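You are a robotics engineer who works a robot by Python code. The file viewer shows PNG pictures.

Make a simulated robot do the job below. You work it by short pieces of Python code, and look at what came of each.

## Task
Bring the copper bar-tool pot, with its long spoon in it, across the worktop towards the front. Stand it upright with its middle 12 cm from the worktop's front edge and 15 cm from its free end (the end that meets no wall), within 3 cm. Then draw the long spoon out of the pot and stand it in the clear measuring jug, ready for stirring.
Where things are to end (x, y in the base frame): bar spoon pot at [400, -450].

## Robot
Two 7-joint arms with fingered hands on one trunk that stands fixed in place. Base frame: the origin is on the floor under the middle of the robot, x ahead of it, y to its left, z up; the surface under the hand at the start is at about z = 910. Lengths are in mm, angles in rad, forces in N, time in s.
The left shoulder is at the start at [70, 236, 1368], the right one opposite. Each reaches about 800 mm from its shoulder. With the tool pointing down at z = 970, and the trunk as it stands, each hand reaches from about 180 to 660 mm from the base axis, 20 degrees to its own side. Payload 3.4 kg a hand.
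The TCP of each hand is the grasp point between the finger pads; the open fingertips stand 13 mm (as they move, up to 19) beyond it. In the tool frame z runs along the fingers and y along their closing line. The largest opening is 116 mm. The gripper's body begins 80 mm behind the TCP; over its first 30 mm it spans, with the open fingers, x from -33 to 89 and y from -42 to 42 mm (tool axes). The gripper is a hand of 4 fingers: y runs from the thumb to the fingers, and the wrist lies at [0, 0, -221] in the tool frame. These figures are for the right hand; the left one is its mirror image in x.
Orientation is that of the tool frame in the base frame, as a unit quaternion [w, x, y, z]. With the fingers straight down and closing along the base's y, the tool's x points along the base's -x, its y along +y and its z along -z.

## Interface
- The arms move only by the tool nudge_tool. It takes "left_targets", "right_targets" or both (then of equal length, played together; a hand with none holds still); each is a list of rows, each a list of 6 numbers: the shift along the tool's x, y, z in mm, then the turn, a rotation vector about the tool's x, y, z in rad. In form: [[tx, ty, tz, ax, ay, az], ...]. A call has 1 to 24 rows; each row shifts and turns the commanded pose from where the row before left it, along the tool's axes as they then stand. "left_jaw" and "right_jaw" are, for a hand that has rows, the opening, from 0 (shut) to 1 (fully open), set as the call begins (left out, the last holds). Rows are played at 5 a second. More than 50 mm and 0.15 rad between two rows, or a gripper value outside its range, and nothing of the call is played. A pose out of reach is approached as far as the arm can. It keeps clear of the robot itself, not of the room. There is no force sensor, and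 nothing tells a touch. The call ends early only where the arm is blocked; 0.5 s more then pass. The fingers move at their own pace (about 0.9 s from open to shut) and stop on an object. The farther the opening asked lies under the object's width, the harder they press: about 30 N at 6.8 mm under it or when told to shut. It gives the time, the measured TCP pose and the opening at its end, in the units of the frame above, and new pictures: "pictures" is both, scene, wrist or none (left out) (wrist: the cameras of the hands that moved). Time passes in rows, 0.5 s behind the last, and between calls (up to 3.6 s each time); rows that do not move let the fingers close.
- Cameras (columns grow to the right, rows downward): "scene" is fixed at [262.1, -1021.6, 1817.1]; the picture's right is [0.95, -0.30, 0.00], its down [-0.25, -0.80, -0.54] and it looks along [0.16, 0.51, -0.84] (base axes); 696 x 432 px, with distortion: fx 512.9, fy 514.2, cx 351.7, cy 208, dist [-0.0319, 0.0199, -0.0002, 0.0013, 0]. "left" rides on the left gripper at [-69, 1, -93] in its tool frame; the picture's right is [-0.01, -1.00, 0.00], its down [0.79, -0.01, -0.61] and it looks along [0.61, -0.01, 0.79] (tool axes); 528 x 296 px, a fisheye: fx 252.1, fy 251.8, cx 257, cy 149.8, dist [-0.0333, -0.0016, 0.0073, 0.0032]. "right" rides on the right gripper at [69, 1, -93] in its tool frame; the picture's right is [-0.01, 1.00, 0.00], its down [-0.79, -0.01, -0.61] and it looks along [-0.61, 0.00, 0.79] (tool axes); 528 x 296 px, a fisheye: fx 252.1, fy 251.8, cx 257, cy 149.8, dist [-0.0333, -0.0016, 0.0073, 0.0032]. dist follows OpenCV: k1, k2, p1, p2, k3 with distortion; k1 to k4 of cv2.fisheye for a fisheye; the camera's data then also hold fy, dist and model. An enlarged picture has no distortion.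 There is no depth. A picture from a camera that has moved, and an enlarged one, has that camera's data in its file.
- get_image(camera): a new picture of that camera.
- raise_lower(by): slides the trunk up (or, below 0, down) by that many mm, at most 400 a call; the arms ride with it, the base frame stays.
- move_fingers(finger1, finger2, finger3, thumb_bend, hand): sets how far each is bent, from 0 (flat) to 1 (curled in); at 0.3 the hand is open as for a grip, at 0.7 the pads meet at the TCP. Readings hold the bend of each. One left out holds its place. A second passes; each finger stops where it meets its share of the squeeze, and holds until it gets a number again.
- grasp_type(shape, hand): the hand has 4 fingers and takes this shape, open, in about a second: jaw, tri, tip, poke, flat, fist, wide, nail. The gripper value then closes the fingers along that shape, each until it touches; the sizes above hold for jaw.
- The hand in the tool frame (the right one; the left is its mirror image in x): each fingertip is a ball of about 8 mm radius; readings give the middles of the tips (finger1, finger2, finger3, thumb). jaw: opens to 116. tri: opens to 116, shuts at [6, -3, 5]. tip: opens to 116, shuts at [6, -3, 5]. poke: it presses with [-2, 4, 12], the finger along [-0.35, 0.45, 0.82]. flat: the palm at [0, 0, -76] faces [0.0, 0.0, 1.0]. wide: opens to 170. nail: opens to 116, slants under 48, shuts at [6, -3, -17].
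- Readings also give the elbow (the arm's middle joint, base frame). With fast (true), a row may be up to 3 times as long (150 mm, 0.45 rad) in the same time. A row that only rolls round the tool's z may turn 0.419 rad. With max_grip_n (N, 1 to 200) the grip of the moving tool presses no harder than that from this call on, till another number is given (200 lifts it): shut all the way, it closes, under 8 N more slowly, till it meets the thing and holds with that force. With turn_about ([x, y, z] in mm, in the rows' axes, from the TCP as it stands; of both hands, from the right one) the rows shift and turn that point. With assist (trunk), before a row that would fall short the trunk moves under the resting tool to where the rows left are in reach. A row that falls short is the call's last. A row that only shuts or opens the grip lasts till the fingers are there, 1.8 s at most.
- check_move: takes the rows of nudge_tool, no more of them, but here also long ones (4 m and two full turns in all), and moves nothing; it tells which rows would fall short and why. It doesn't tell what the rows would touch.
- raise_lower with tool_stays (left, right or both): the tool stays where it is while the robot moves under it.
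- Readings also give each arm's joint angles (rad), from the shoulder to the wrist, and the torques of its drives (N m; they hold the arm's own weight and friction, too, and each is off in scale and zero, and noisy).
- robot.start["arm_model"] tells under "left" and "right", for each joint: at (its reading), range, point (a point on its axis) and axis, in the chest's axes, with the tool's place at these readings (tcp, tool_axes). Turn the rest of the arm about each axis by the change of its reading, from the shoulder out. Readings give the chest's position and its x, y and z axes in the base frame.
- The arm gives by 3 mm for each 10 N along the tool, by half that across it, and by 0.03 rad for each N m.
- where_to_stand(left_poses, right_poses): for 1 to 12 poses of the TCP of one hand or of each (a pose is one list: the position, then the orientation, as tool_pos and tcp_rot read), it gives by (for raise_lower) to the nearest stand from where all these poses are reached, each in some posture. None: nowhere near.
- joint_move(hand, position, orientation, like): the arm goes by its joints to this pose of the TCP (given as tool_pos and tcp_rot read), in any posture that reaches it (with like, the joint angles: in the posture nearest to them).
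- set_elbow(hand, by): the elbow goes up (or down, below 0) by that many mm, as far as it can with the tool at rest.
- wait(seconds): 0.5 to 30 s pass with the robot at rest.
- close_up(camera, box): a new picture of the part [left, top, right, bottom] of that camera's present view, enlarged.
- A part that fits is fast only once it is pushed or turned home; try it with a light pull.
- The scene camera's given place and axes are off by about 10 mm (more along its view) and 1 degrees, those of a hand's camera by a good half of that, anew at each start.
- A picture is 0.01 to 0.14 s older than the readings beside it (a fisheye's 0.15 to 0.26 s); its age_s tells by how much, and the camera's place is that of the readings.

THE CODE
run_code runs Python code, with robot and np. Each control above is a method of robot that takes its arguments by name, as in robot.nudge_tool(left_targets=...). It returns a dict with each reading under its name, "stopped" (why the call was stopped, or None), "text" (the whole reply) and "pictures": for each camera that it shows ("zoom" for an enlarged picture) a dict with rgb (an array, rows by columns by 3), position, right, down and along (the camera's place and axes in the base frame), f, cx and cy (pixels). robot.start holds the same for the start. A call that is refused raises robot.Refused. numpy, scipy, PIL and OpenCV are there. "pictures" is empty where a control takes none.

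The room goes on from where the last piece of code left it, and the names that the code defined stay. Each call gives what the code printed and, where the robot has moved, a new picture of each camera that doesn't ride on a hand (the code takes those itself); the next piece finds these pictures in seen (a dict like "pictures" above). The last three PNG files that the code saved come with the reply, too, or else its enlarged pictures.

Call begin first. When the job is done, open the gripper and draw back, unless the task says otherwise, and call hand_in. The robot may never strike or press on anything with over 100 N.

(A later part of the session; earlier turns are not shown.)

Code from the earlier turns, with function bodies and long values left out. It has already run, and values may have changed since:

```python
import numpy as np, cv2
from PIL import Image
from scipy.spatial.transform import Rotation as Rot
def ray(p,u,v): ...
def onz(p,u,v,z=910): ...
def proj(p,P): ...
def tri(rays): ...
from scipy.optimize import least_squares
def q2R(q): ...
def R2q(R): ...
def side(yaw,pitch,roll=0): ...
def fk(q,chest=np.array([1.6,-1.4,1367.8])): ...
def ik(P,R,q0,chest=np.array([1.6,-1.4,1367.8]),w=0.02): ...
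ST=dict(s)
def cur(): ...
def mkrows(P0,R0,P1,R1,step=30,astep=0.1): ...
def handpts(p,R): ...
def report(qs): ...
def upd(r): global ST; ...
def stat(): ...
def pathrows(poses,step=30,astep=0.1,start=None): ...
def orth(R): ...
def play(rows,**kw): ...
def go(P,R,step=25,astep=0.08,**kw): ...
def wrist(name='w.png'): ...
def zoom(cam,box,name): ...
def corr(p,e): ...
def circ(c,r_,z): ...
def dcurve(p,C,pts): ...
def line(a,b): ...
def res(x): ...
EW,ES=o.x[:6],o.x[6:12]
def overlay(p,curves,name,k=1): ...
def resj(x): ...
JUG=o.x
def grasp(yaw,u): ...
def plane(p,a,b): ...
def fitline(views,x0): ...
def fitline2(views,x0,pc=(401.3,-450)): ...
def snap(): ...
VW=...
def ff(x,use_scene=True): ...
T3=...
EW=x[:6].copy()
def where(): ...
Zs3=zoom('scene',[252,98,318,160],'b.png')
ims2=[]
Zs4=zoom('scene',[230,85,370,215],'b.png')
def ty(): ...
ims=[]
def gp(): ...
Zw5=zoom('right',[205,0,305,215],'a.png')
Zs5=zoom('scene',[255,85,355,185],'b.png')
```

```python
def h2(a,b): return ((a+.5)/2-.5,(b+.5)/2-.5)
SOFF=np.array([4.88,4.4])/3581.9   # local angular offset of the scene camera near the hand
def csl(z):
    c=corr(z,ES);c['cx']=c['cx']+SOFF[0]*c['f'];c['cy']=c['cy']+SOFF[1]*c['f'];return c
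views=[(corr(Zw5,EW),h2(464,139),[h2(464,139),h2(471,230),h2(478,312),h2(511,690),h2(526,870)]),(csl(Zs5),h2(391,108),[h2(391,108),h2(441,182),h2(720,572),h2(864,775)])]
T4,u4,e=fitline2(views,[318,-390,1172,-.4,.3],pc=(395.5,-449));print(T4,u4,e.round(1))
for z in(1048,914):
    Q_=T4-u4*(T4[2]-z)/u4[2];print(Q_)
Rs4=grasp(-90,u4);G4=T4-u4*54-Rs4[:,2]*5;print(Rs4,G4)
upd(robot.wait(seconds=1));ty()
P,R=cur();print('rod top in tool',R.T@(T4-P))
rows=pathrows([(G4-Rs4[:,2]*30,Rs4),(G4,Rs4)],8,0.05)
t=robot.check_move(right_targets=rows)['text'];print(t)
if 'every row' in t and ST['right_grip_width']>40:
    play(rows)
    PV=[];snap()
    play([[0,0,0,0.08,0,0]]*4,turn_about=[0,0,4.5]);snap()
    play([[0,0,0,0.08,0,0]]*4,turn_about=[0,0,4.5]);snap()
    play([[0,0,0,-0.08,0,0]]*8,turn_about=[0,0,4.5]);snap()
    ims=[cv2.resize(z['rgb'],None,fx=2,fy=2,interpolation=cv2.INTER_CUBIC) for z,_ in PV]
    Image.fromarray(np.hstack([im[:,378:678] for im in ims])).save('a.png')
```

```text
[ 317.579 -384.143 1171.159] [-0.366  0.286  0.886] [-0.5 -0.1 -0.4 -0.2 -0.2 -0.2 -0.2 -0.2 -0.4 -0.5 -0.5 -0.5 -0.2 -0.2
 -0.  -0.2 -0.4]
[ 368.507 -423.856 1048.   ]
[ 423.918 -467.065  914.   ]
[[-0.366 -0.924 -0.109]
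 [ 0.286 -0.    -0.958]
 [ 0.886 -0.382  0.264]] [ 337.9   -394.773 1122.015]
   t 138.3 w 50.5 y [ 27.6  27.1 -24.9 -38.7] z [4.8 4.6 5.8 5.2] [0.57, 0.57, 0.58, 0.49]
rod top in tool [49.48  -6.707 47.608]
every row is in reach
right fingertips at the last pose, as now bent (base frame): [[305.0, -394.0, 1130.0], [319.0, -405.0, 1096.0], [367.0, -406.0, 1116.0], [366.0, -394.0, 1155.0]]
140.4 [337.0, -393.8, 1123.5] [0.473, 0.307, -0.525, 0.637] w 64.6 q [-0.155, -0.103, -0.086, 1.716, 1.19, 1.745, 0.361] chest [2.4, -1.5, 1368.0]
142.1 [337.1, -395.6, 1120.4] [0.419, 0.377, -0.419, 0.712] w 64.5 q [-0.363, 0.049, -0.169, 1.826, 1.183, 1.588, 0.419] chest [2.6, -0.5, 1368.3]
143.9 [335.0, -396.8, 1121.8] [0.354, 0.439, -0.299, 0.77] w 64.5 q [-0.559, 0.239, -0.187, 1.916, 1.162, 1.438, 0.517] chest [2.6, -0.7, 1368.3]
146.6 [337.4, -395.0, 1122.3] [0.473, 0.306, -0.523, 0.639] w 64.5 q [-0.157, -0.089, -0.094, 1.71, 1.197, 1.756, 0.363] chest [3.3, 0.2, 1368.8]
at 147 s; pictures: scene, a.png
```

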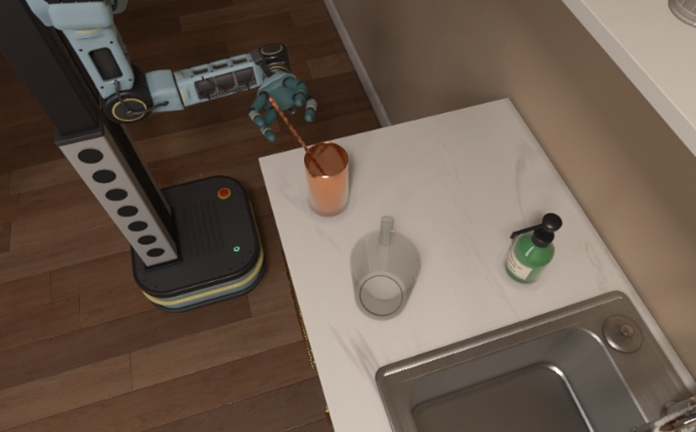

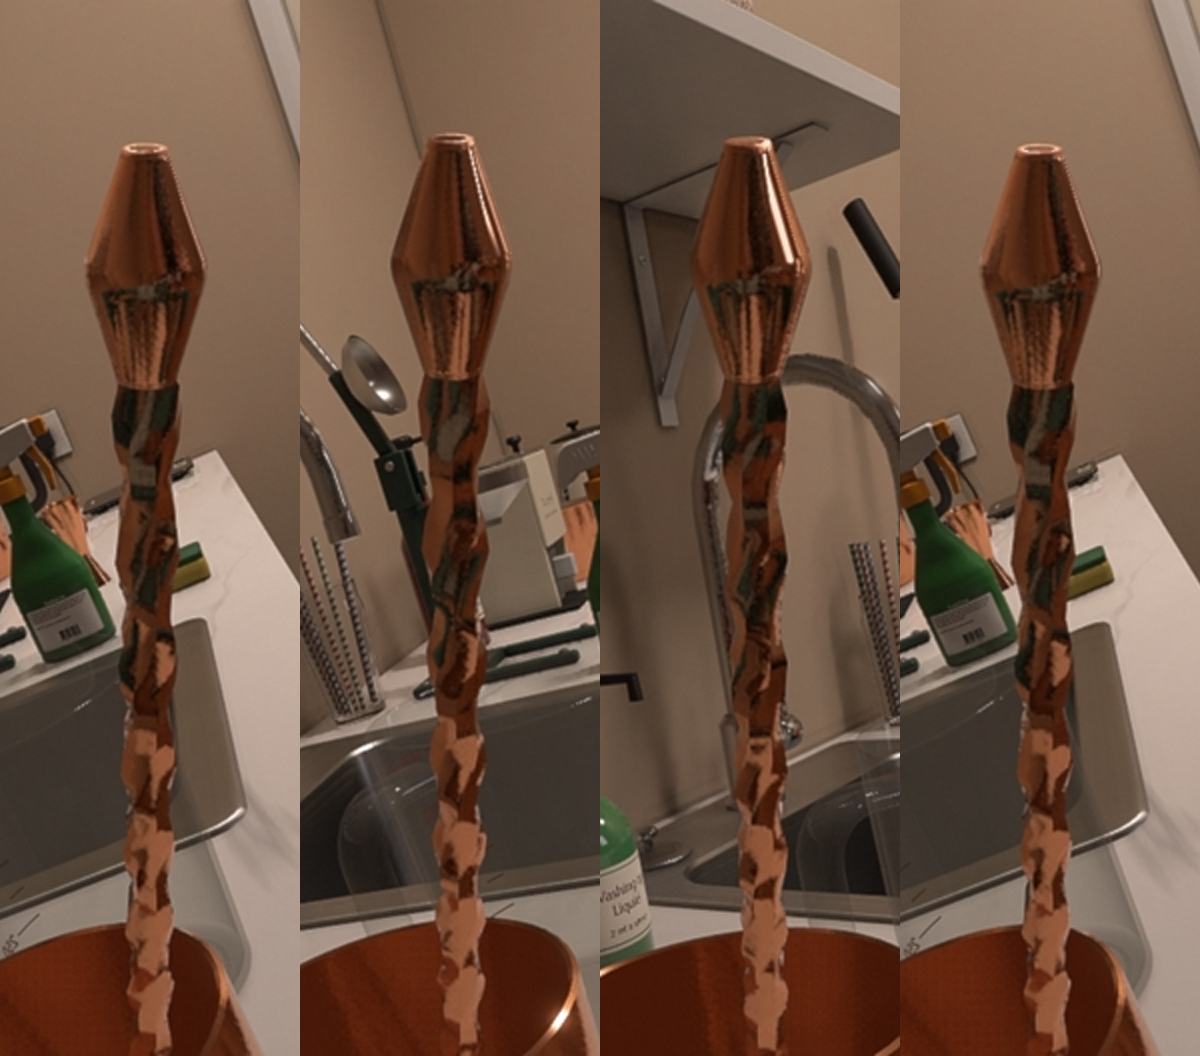

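```python
pk2=[[(145,149),(146,274),(146,385),(150.5,870),(150.5,945)],[(151,139),(151.5,265),(152,375),(161,870),(161,945)],[(148,143),(151.5,268),(153,380),(162,870),(163,945)],[(138,150),(140,274),(142,386),(146.5,870),(147,945)]]
VW2=[(z,[((a+378+.5)/2-.5,(b+.5)/2-.5) for a,b in p_],0.4) for (z,_),p_ in zip(PV,pk2)]+[(Zw5,[h2(464,139),h2(471,230),h2(478,312),h2(511,690),h2(526,870)],0.5)]
EW0=np.array([-0.401,4.169,-1.748,-0.35,0.472,0.387])
def ff2(x):
    e=x[:6];o=list((e-EW0)/np.array([2,2,3,.4,.4,.4]))+[(x[6]-4.5)/2,(x[7]-5)/2]
    for k,(V,(zs,tp,lo)) in enumerate([(VW,(Zs3a,(445/2,98/2),(1010/2,780/2))),(VW2,(Zs5,h2(391,108),h2(720,572)))]):
        T=x[8+5*k:11+5*k];uu=np.array([x[11+5*k],x[12+5*k],1.]);uu/=np.linalg.norm(uu)
        for c,pts,sg in V:
            c=corr(c,e);o_,d=ray(c,*pts[0]);o+=list(np.cross(T-o_,d)/sg/1.5)
            for p_ in pts[1:]:
                o_,d=ray(c,*p_);n=np.cross(d,uu);o.append((T-o_)@n/np.linalg.norm(n)/sg/1.5)
        c=corr(zs,ES);of=x[6:8]*c['f']/3581.9
        o_,d=ray(c,*(np.array(tp)-of));o+=list(np.cross(T-o_,d)/.5)
        o_,d=ray(c,*(np.array(lo)-of));n=np.cross(d,uu);o.append((T-o_)@n/np.linalg.norm(n)/.5)
    return np.array(o)
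Zs3a=Zs3
o=least_squares(ff2,np.r_[EW,4.5,5,T3,-.47,.27,T4,-.41,.32]);x=o.x;print(x,np.abs(o.fun).max())
EW=x[:6].copy();T3=x[13:16].copy();u3=np.array([x[16],x[17],1.]);u3/=np.linalg.norm(u3);print(T3,u3)
for _,(P,R) in PV:
    Tt=R.T@(T3-P);ut=R.T@u3;print('  ',Tt,[ (Tt+ut*(xx-Tt[0])/ut[0]).round(1) for xx in(19,-19)])
def fing(b,wait=1.0):
    b=[b]*4 if np.isscalar(b) else b
    upd(robot.move_fingers(finger1=b[0],finger2=b[1],finger3=b[2],thumb_bend=b[3],hand='right'))
    if wait: upd(robot.wait(seconds=wait))
    print(b);ty()
fing(0.6,2);fing(0.655,1.5)
where()
def look():
    a=robot.close_up(camera='right',box=[205,0,305,215])['pictures']['zoom']
    b=robot.close_up(camera='scene',box=[252,90,318,152])['pictures']['zoom']
    Image.fromarray(cv2.resize(a['rgb'],None,fx=2,fy=2,interpolation=cv2.INTER_CUBIC)).save('a.png')
    Image.fromarray(cv2.resize(b['rgb'],None,fx=2,fy=2,interpolation=cv2.INTER_CUBIC)).save('b.png')
    return a,b
A,B=look()
```

```text
[  -1.649    5.25    -6.746   -0.606    0.776    0.174    4.85     4.799
  310.798 -401.173 1170.959   -0.475    0.273  318.337 -386.571 1172.343
   -0.414    0.348] 1.9529782484669767
[ 318.337 -386.571 1172.343] [-0.364  0.306  0.88 ]
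   [52.202 -1.227  7.721] [array([19. , -1.4,  8.6]), array([-19. ,  -1.5,   9.6])]
   [55.492 -0.149  7.224] [array([19. ,  0.1,  8.2]), array([-19. ,   0.3,   9.2])]
   [53.812  0.055  6.412] [array([19. ,  0.5,  7.2]), array([-19. ,   0.9,   8. ])]
   [53.717 -1.378  7.164] [array([19. , -1.4,  7.9]), array([-19. ,  -1.5,   8.8])]
[0.6, 0.6, 0.6, 0.6]
   t 150.6 w 30.7 y [ 23.2  23.6 -23.  -22.7] z [3.9 5.2 4.8 5. ] [0.6, 0.6, 0.6, 0.6]
[0.655, 0.655, 0.655, 0.655]
   t 153.4 w 16.3 y [ 16.   16.5 -14.4 -15.2] z [4.  3.8 4.2 5.5] [0.65, 0.65, 0.65, 0.65]
rod at pairs [array([19. , -1. ,  7.8]), array([-19. ,  -1.1,   8.6])]
at 153 s; pictures: scene, a.png, b.png
```

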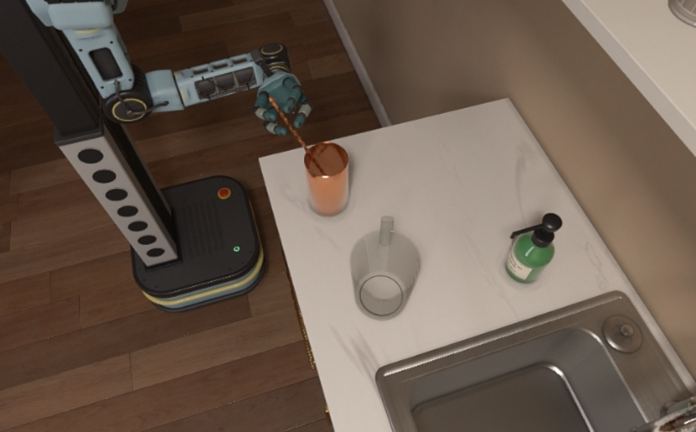

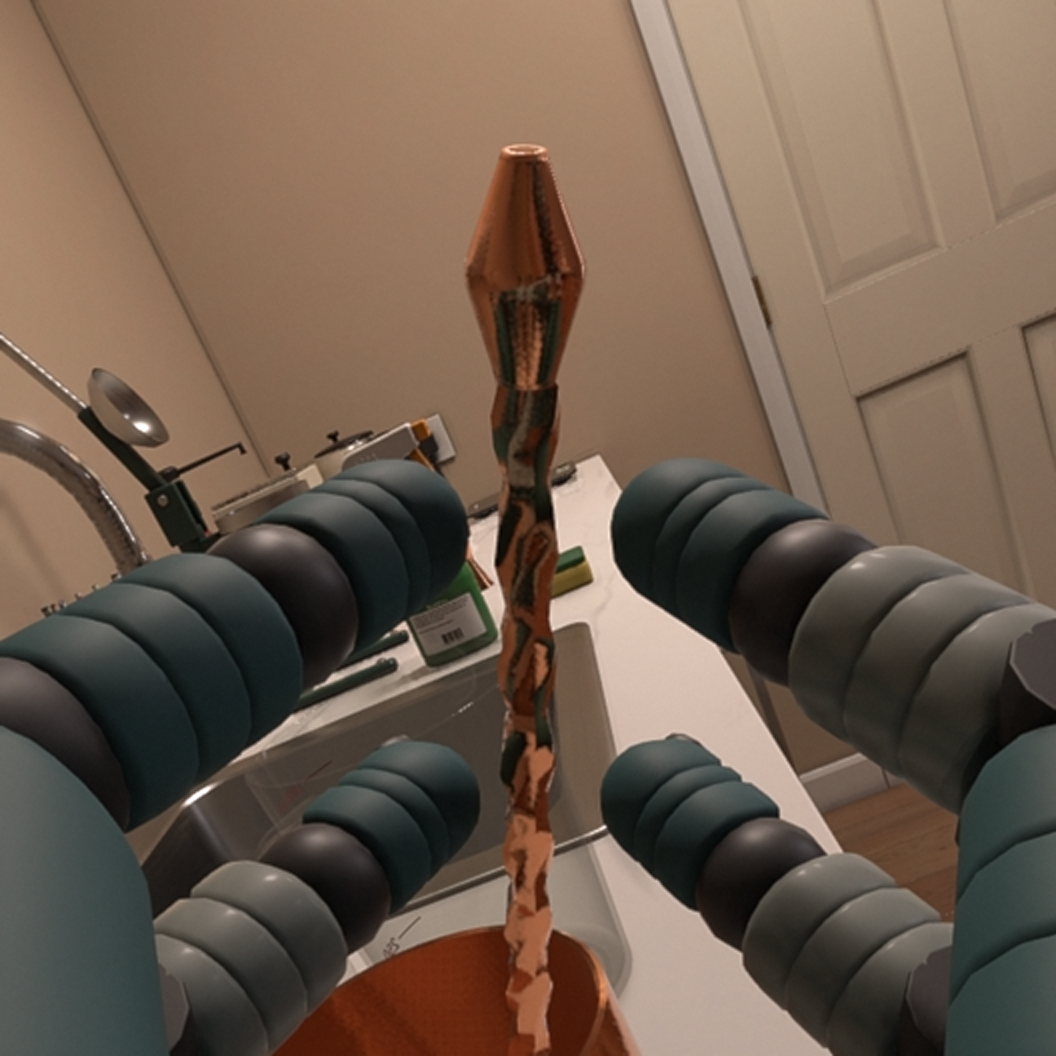

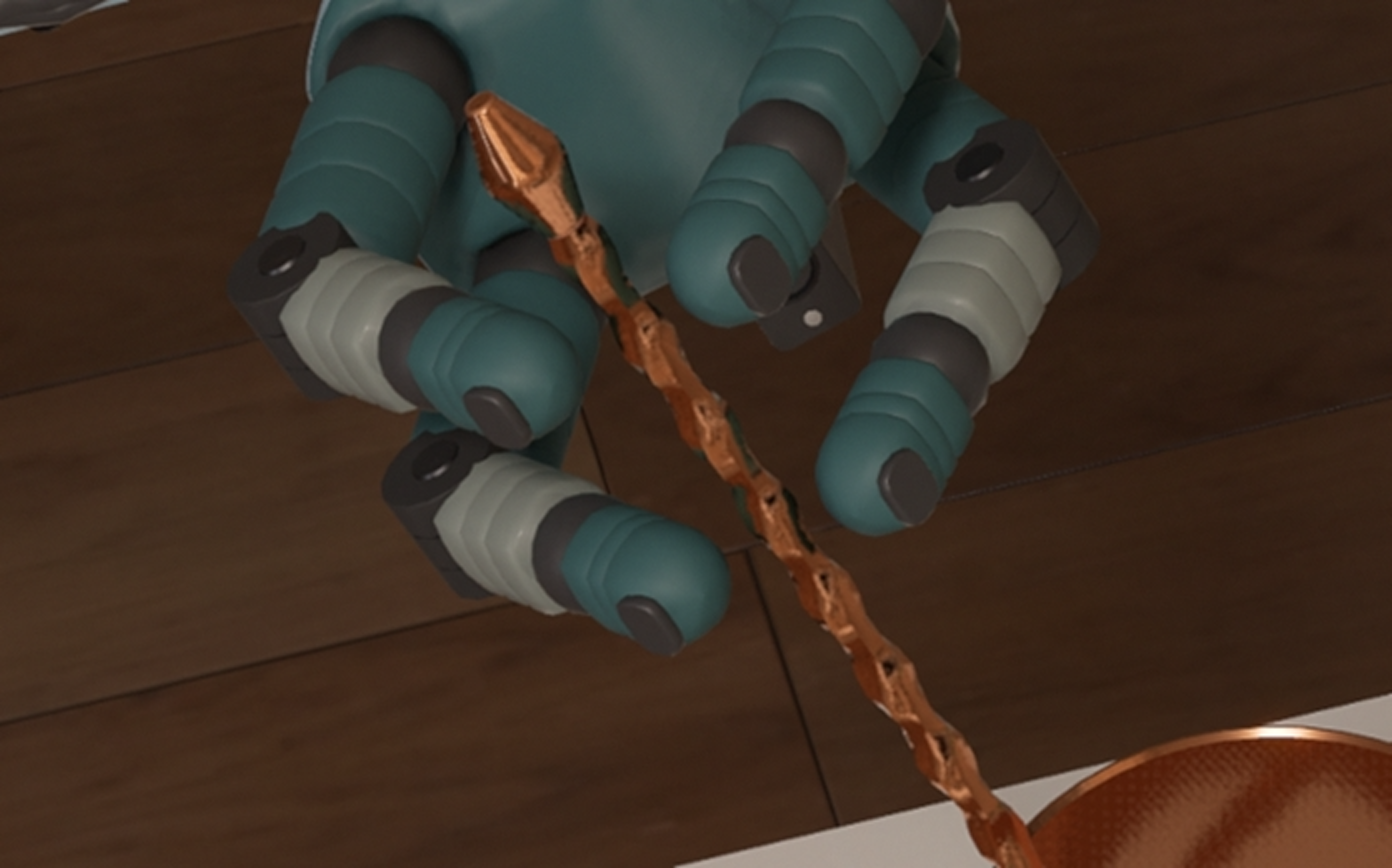

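```python
play([[0,-0.8,1.1,0,0.013,0]]*2);where()
ims=[];ims2=[]
def rec():
    ims.append(cv2.resize(robot.close_up(camera='right',box=[205,0,305,215])['pictures']['zoom']['rgb'],None,fx=2,fy=2,interpolation=cv2.INTER_CUBIC)[:,388:688])
    ims2.append(robot.close_up(camera='scene',box=[252,90,318,152])['pictures']['zoom']['rgb'])
def show():
    Image.fromarray(np.hstack(ims)).save('a.png')
    l=ims2+[ims2[-1]*0]*(len(ims2)%2)
    Image.fromarray(np.vstack([np.hstack(l[i:i+2]) for i in range(0,len(l),2)])).save('b.png')
for b in (0.67,0.679,0.686):
    fing(b,1.0);rec()
show();where()
```

```text
154.2 [339.4, -396.8, 1122.7] [0.481, 0.298, -0.519, 0.64] w 16.3 q [-0.14, -0.084, -0.086, 1.686, 1.185, 1.766, 0.368] chest [3.3, 0.0, 1368.8]
rod at pairs [array([19. ,  0.6,  6.8]), array([-19. ,   0.4,   6.7])]
[0.67, 0.67, 0.67, 0.67]
   t 156.0 w 10.2 y [ 12.8  13.  -11.3 -11.7] z [3.8 4.4 4.7 5.5] [0.67, 0.67, 0.67, 0.67]
[0.679, 0.679, 0.679, 0.679]
   t 157.9 w 10.2 y [ 12.8  13.  -11.3 -11.7] z [3.8 4.4 4.7 5.5] [0.67, 0.67, 0.67, 0.67]
[0.686, 0.686, 0.686, 0.686]
   t 159.8 w 7.1 y [ 11.4  10.6 -10.8 -11.2] z [4.1 3.6 5.2 4.9] [0.68, 0.68, 0.68, 0.68]
rod at pairs [array([19. ,  0.7,  6.6]), array([-19. ,   0.6,   6.6])]
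at 160 s; pictures: scene, a.png, b.png
```

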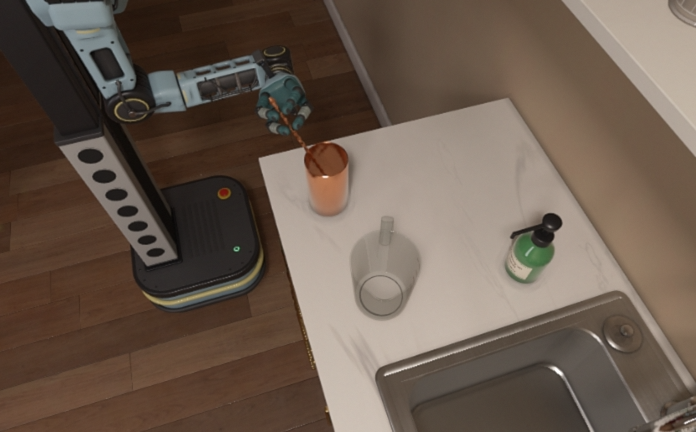

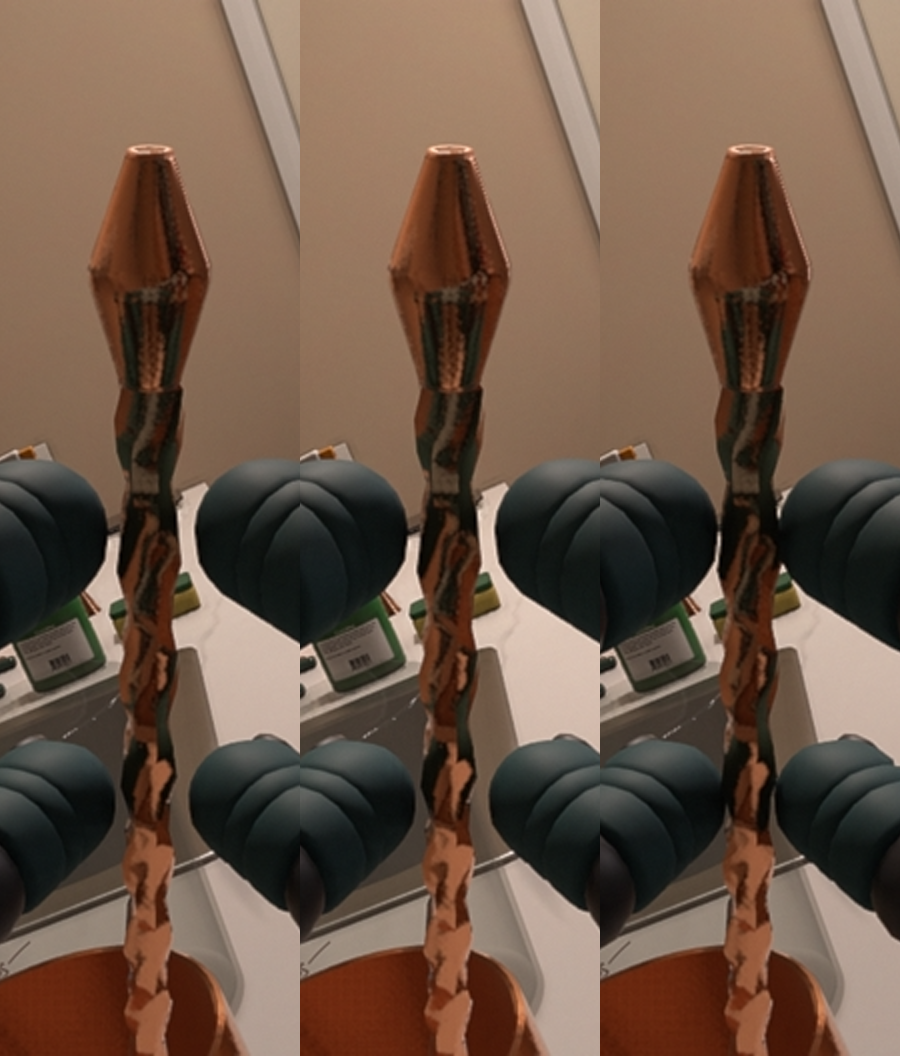

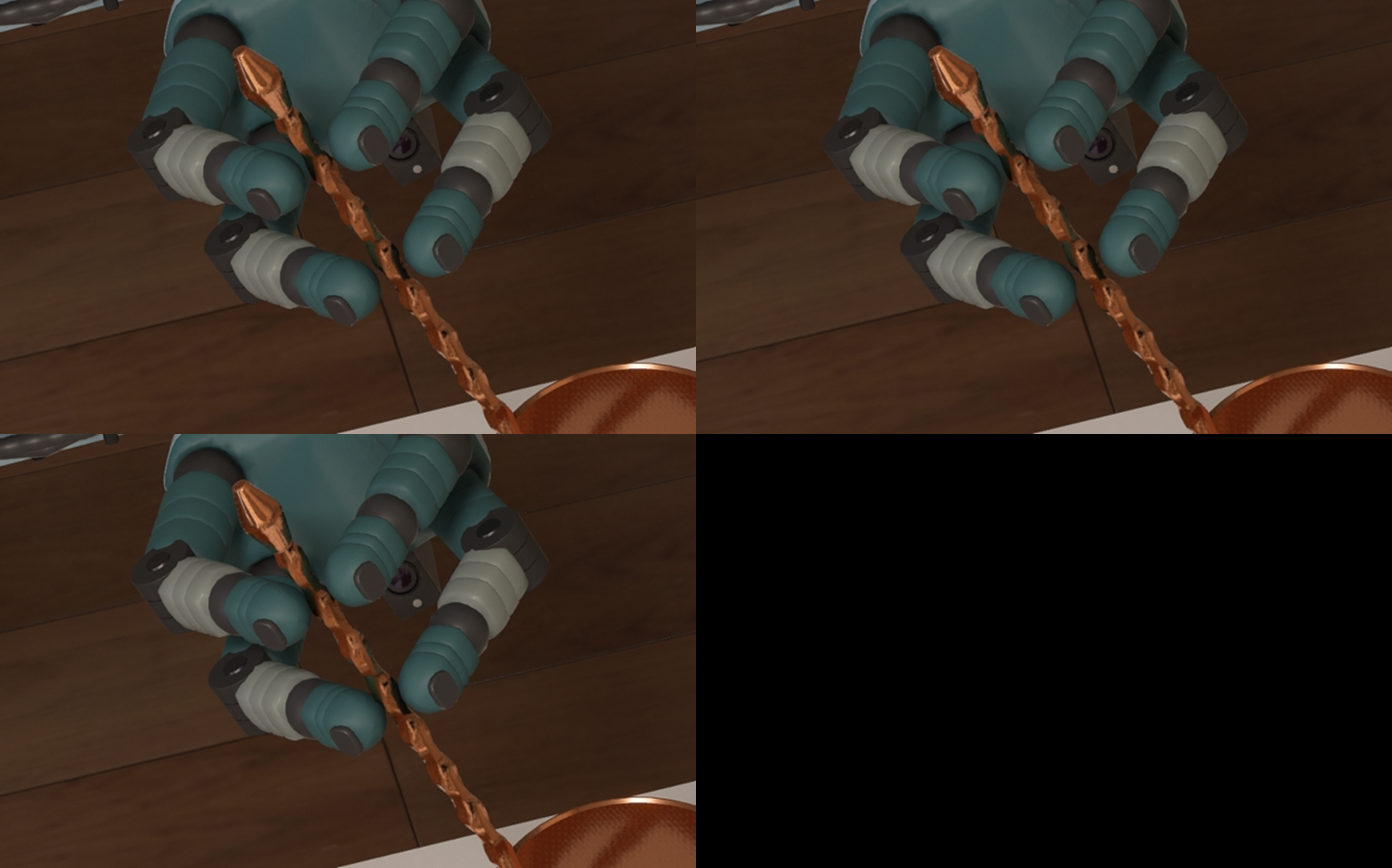

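```python
ims=ims[-1:];ims2=ims2[-1:]
fing(0.699,1.0);rec()
upd(robot.wait(seconds=3));ty();rec()
show()
```

```text
[0.699, 0.699, 0.699, 0.699]
   t 161.9 w 4.5 y [ 10.5  10.3 -10.6  -8.9] z [5.3 4.7 5.  4.6] [0.68, 0.69, 0.69, 0.69]
   t 164.9 w 4.5 y [ 10.5  10.3 -10.6  -8.9] z [5.3 4.7 5.  4.6] [0.68, 0.68, 0.69, 0.69]
at 165 s; pictures: scene, a.png, b.png
```

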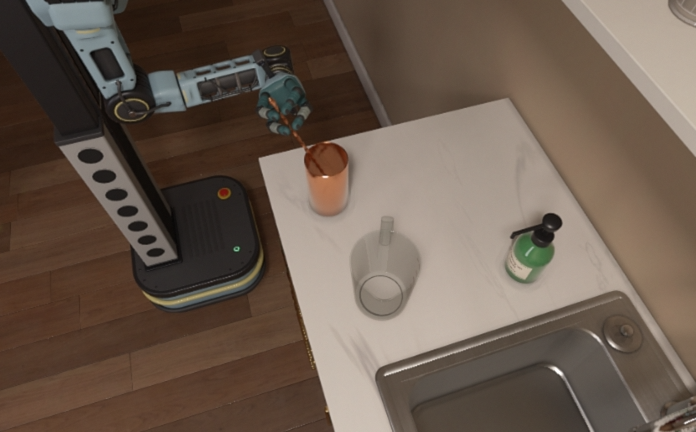

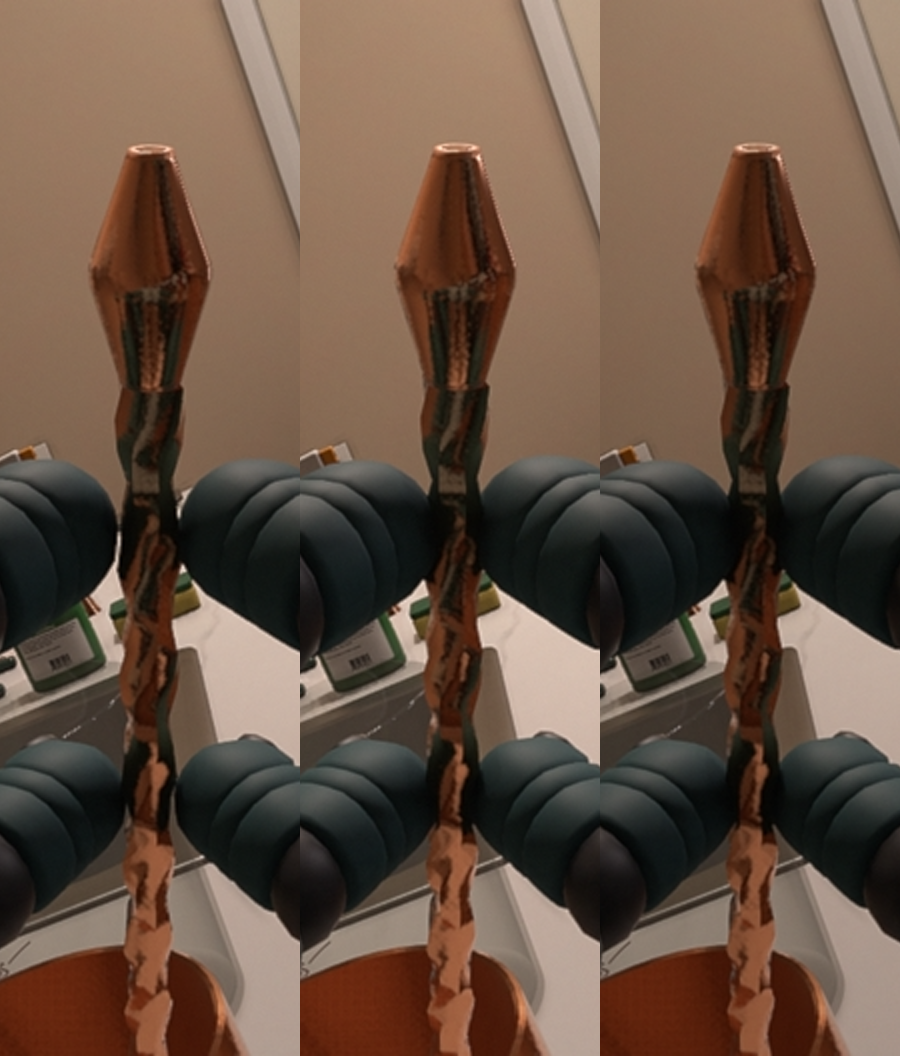

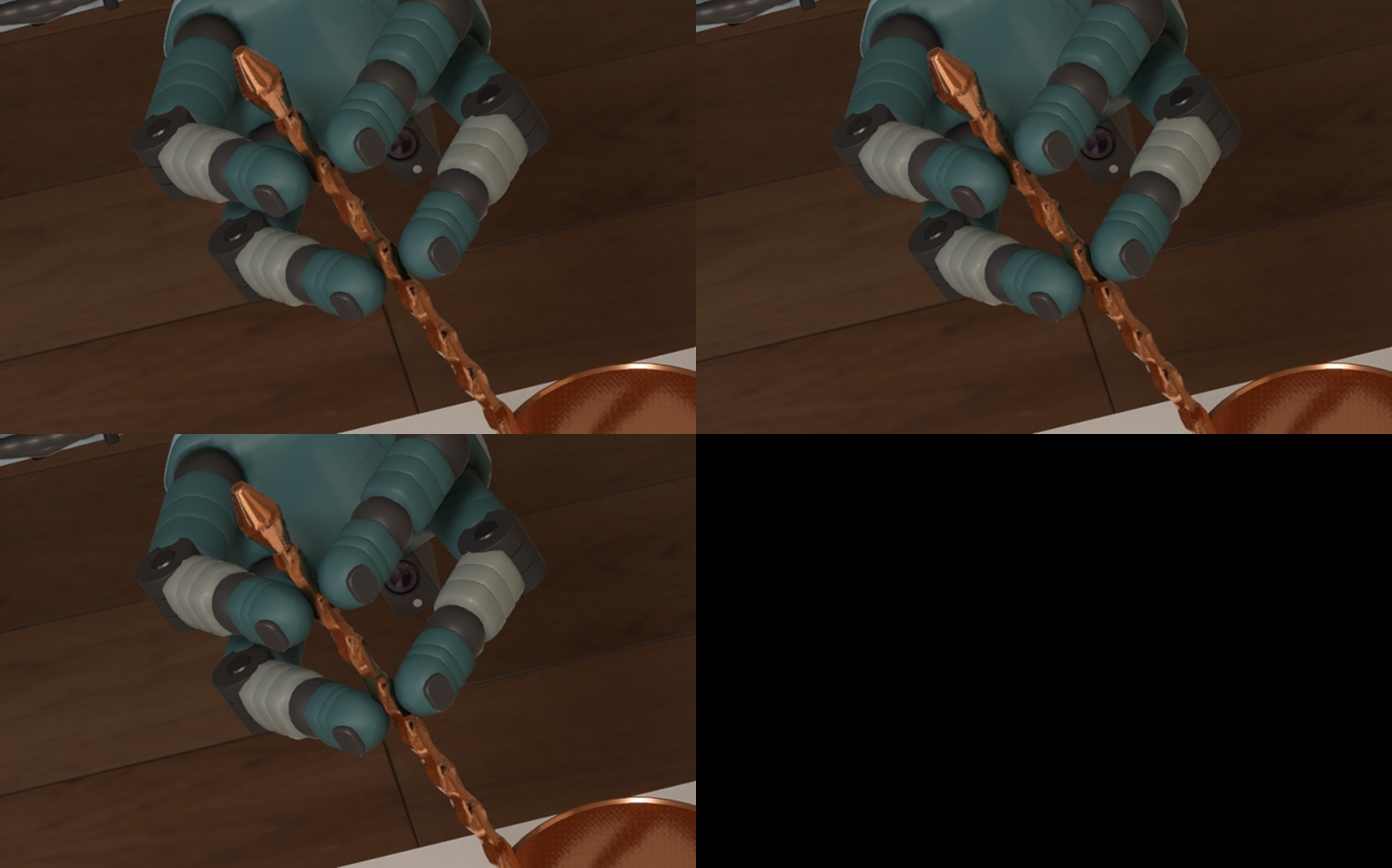

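```python
ims=ims[-1:];ims2=ims2[-1:]
play([[2,0,0,0,0,0]]*4);ty();rec()
P,R=cur()
# tilt 4 degrees toward upright about the spoon's bottom
ax=np.cross(R[:,0],[0,0,1.]);ax/=np.linalg.norm(ax)
Bt=np.array([-238,0,6.])
dR=Rot.from_rotvec(ax*np.radians(3)).as_matrix()
Bw=P+R@Bt;R2=dR@R;P2=Bw-R2@Bt
go(P2,R2,4,0.02);ty();rec()
upd(robot.wait(seconds=6));ty();rec()
show()
```

```text
166.2 [334.9, -395.5, 1130.3] [0.481, 0.298, -0.519, 0.641] w 4.5 q [-0.152, -0.089, -0.093, 1.721, 1.175, 1.761, 0.346] chest [3.3, 0.1, 1368.8]
   t 166.2 w 4.5 y [11.  10.3 -8.9 -8.9] z [4.6 4.7 4.3 4.6] [0.68, 0.68, 0.69, 0.69]
167.4 [343.4, -402.1, 1135.6] [0.486, 0.316, -0.52, 0.627] w 4.5 q [-0.133, -0.091, -0.073, 1.74, 1.197, 1.724, 0.283] chest [3.3, 0.0, 1368.8]
   t 167.4 w 4.5 y [11.  10.3 -8.9 -8.9] z [4.6 4.7 4.3 4.6] [0.68, 0.68, 0.69, 0.69]
   t 173.4 w 4.5 y [11.  10.3 -8.9 -8.9] z [4.6 4.7 4.3 4.6] [0.68, 0.68, 0.69, 0.69]
at 173 s; pictures: scene, a.png, b.png
```

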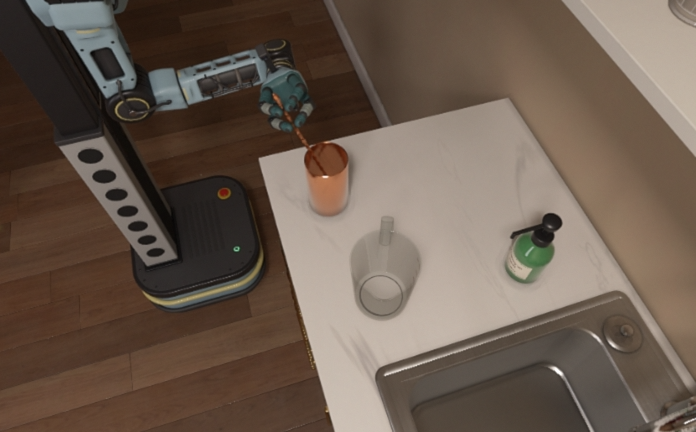

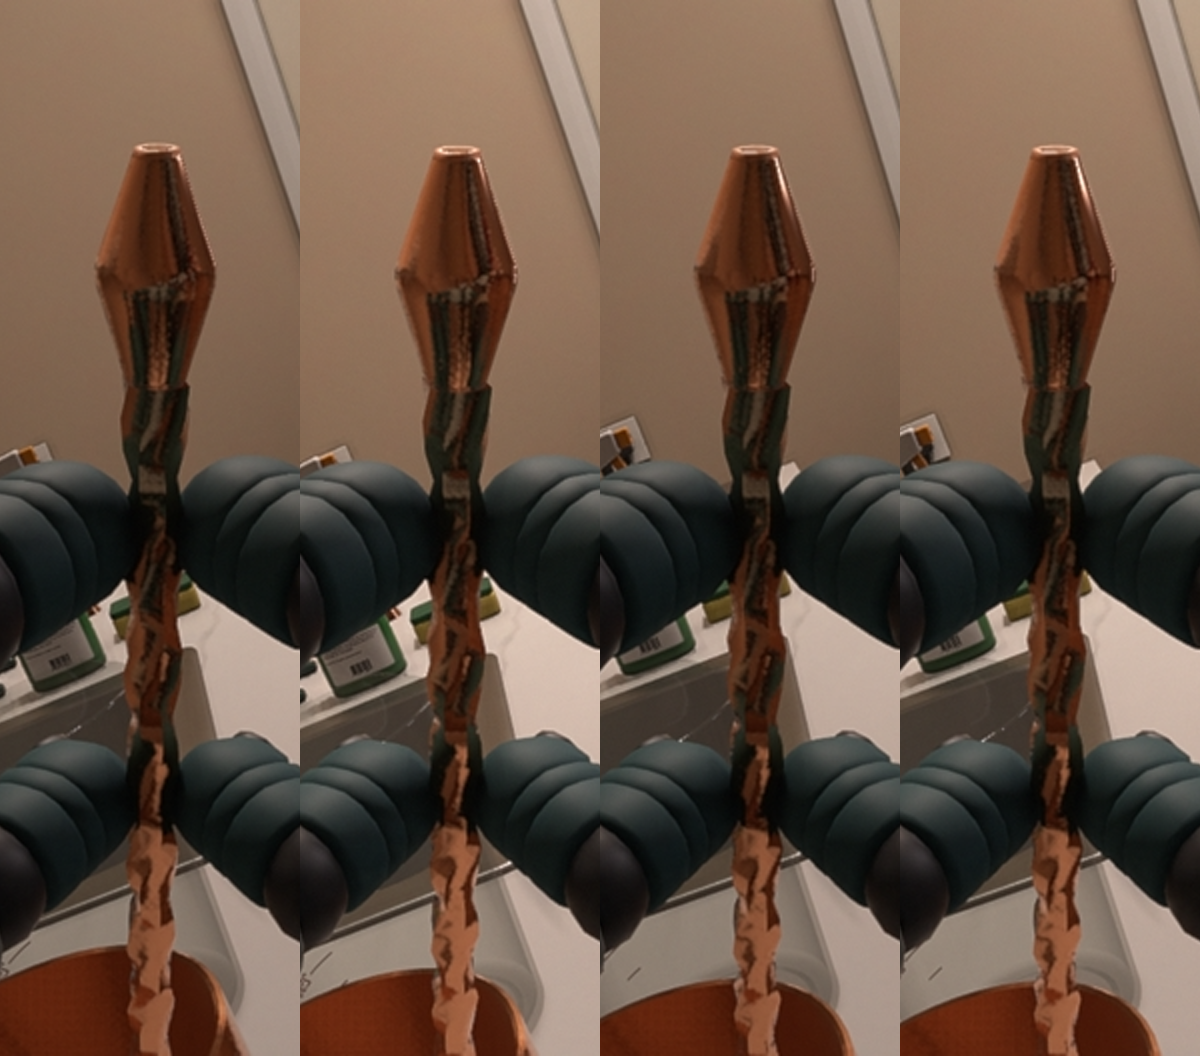

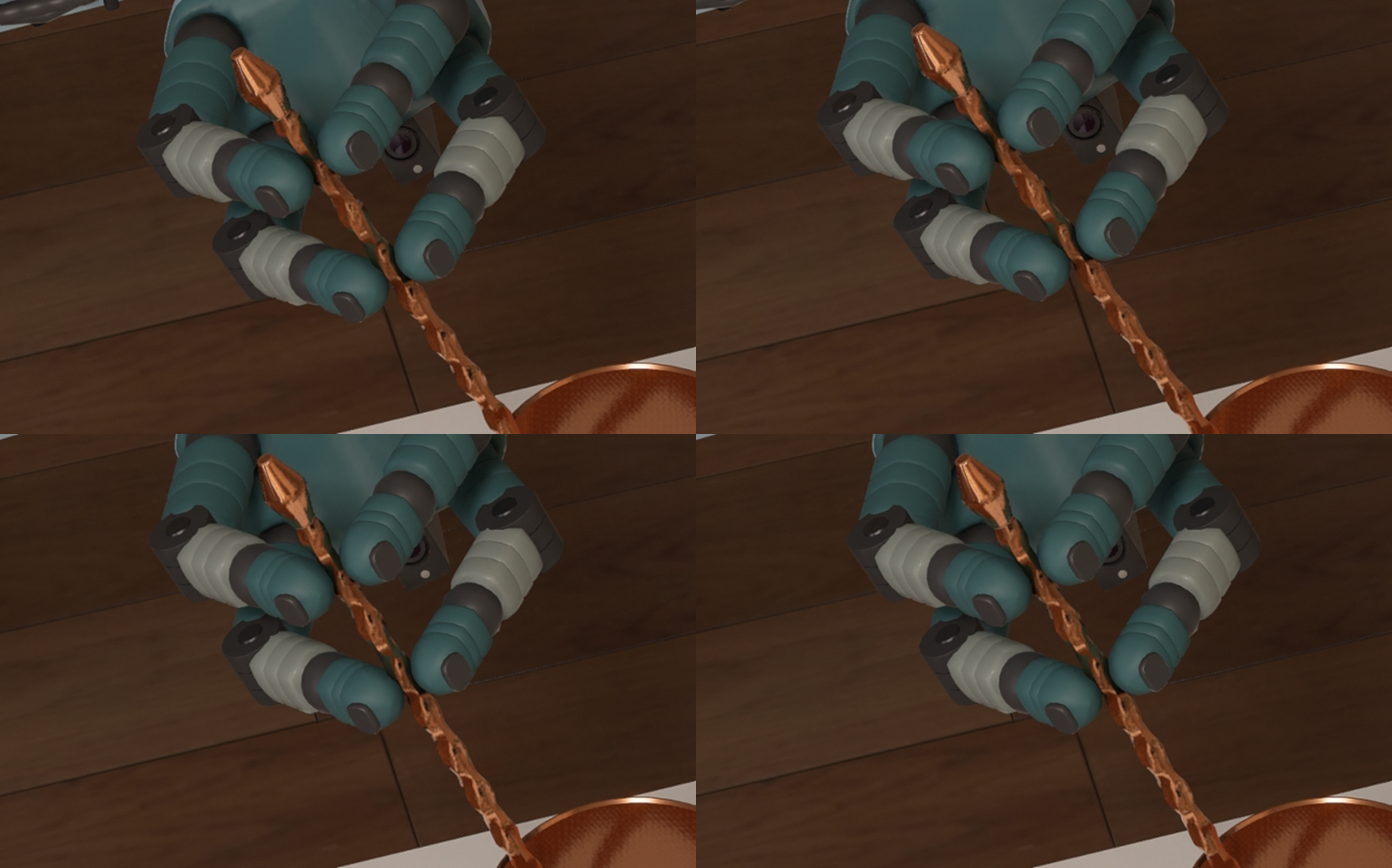

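```python
def bottom_path(B1,R1,n,ease=True):
    P,R=cur();B0=P+R@Bt;rv=Rot.from_matrix(R.T@R1).as_rotvec()
    ts=np.linspace(0,1,n+1)[1:]
    if ease: ts=0.5*ts+0.5*(1-np.cos(np.pi*ts))/2
    out=[]
    for t in ts:
        Rt=R@Rot.from_rotvec(rv*t).as_matrix();out.append((B0+(np.array(B1)-B0)*t-Rt@Bt,Rt))
    return pathrows(out,50,0.15)
P,R=cur();print('bottom',P+R@Bt)
Rv=side(-82,0)
ims=ims[-1:];ims2=[]
rows=bottom_path([396,-450,932],Rv,16)
play(rows);ty();rec()
Image.fromarray(np.hstack(ims)).save('a.png')
Z12=zoom('scene',[250,70,410,220],'b.png')
```

```text
bottom [ 420.817 -474.617  922.36 ]
177.1 [397.0, -445.0, 1169.9] [0.463, 0.533, -0.464, 0.535] w 4.5 q [-0.112, -0.117, 0.021, 2.035, 1.524, 1.367, -0.351] chest [3.3, 0.0, 1368.8]
   t 177.1 w 4.5 y [11.  10.3 -8.9 -8.9] z [4.6 4.7 4.3 4.6] [0.68, 0.68, 0.69, 0.69]
b.png (434, 696, 3)
at 177 s; pictures: scene, a.png, b.png
```

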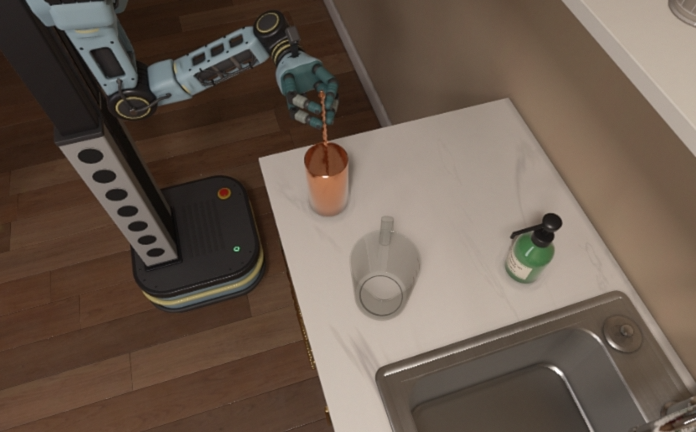

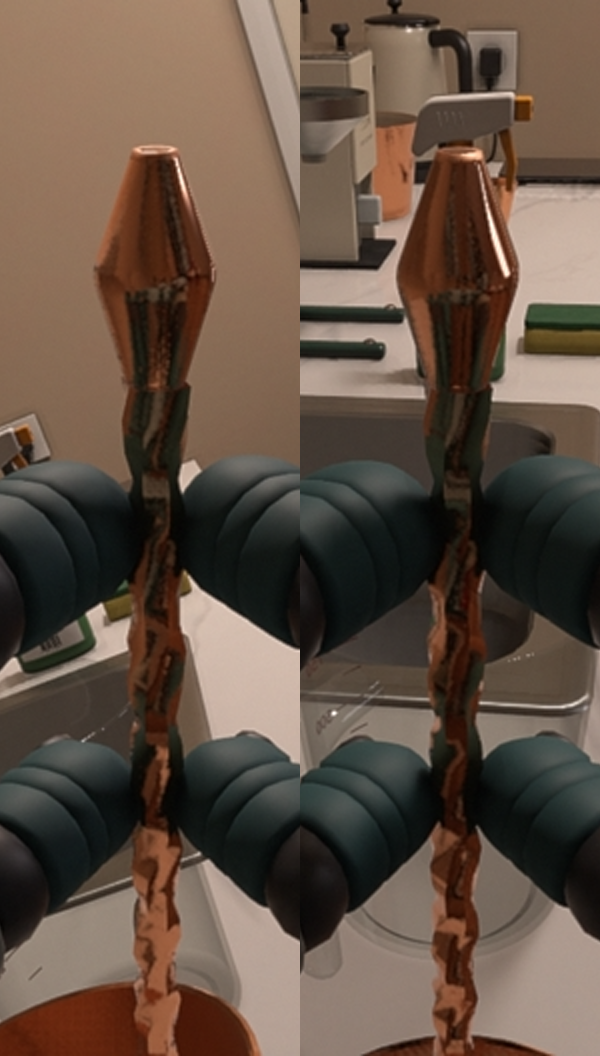

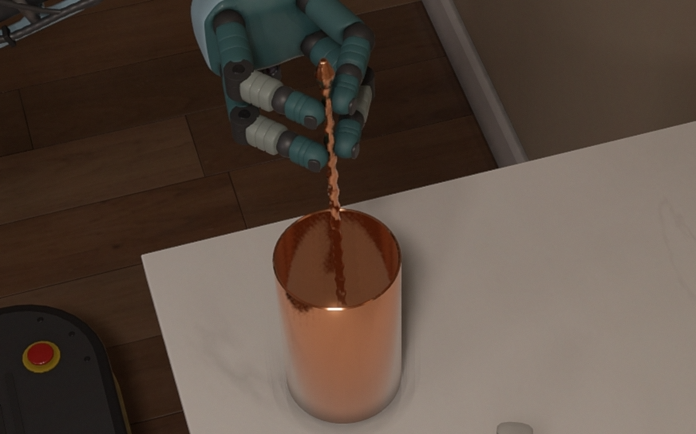

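```python
rows=bottom_path([396,-450,1082],Rv,18)
t=robot.check_move(right_targets=rows)['text'];print(t)
if 'every row' in t:
    play(rows);ty();ims=ims[-1:];rec()
    Image.fromarray(np.hstack(ims)).save('a.png')
    Z12=zoom('scene',[260,10,400,190],'b.png')
    Image.fromarray(cv2.resize(Z12['rgb'],None,fx=2,fy=2,interpolation=cv2.INTER_CUBIC)).save('b.png')
    P,R=cur();print(P+R@Bt,proj(csl(Z12),[P+R@Bt,P+R@[53,0,6.5]])*2)
```

```text
every row is in reach
right fingertips at the last pose, as now bent (base frame): [[385.0, -449.0, 1340.0], [386.0, -449.0, 1302.0], [404.0, -446.0, 1301.0], [405.0, -445.0, 1339.0]]
181.0 [394.5, -442.9, 1319.1] [0.464, 0.537, -0.463, 0.531] w 4.5 q [0.178, -0.15, 0.003, 2.279, 1.573, 1.384, -0.902] chest [3.7, 0.0, 1368.8]
   t 181.0 w 4.5 y [11.  10.3 -8.9 -8.9] z [4.6 4.7 4.3 4.6] [0.68, 0.68, 0.69, 0.69]
b.png (434, 696, 3)
[ 393.598 -447.771 1081.076] [[668.069 665.039]
 [630.245   6.035]]
at 181 s; pictures: scene, a.png, b.png
```

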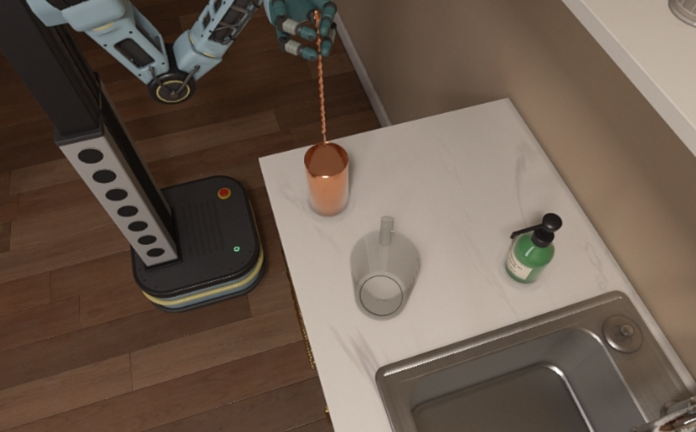

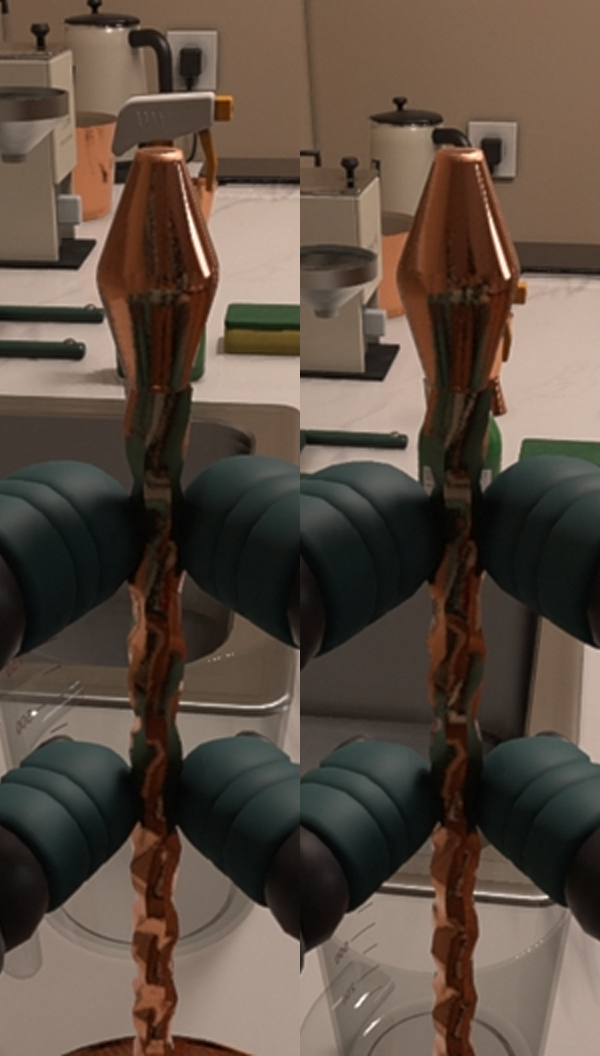

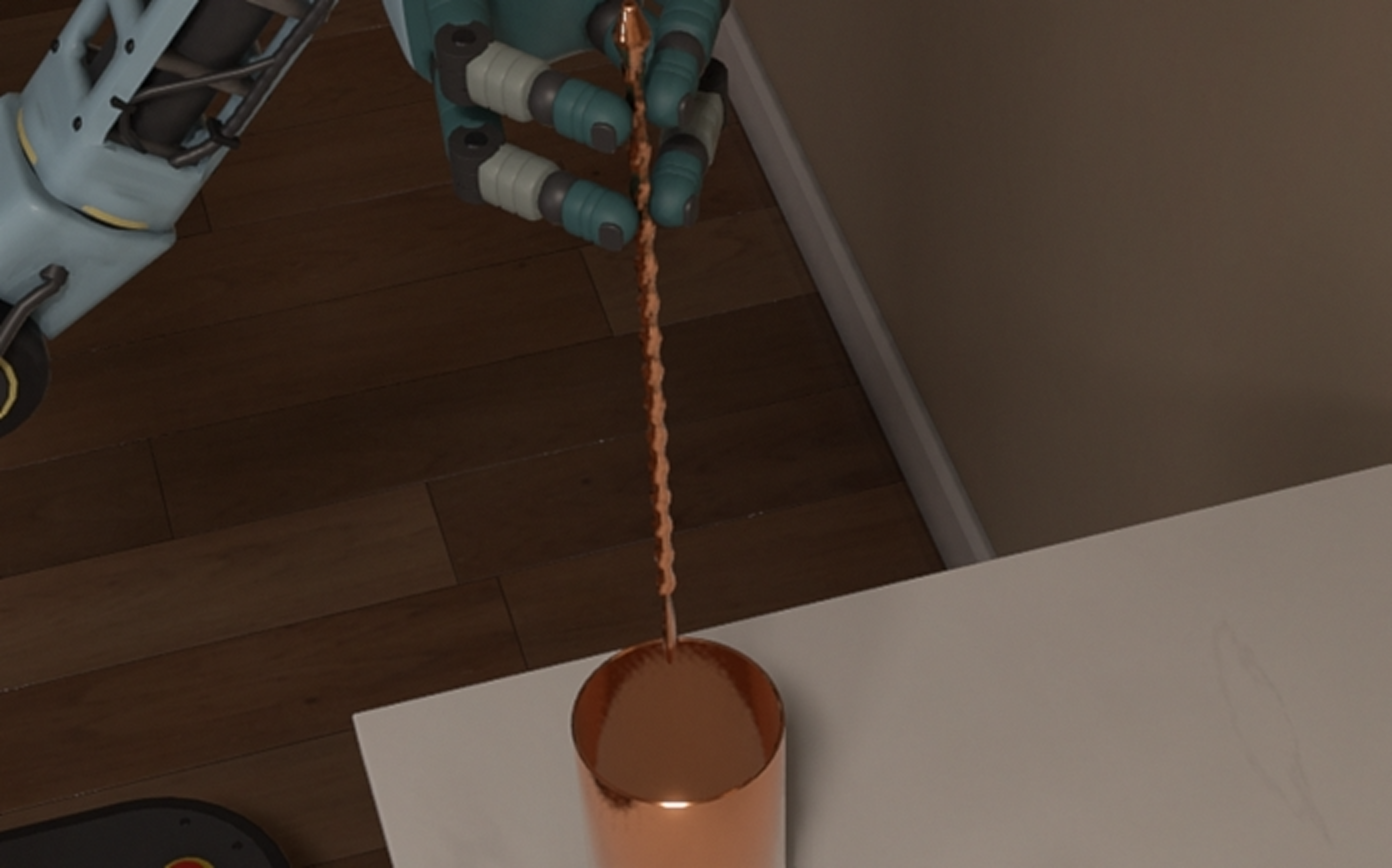

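```python
Rj=side(-75,0)
rows=bottom_path([432,-686,1085],Rj,22)
t=robot.check_move(right_targets=rows)['text'];print(t)
if 'every row' in t:
    play(rows);ty();ims=ims[-1:];rec()
    Image.fromarray(np.hstack(ims)).save('a.png')
    Z12=zoom('scene',[320,170,460,330],'b.png')
    P,R=cur();print(P+R@Bt)
    overlay(corr(Z12,ES),[circ(JUG[:2],59,1053)[::10],circ(JUG[:2],40.5,910)[::10],[P+R@Bt,[431.3,-685.9,1053]]],'b.png',2)
    W=wrist();overlay(corr(W,EW),[circ(JUG[:2],59,1053)[::10],circ(JUG[:2],40.5,910)[::10],[P+R@Bt]],'w.png',2)
```

```text
every row is in reach
right fingertips at the last pose, as now bent (base frame): [[421.0, -687.0, 1344.0], [422.0, -687.0, 1306.0], [440.0, -682.0, 1306.0], [440.0, -681.0, 1344.0]]
186.6 [430.1, -680.4, 1324.7] [0.431, 0.562, -0.431, 0.56] w 4.5 q [0.363, 0.251, 0.607, 1.92, 2.304, 0.976, -1.026] chest [3.1, -0.7, 1367.9]
   t 186.6 w 4.5 y [11.  10.3 -8.9 -8.9] z [4.6 4.7 4.3 4.6] [0.68, 0.68, 0.69, 0.69]
b.png (434, 696, 3)
[ 431.112 -685.787 1086.688]
at 187 s; pictures: scene, a.png, b.png, w.png
```

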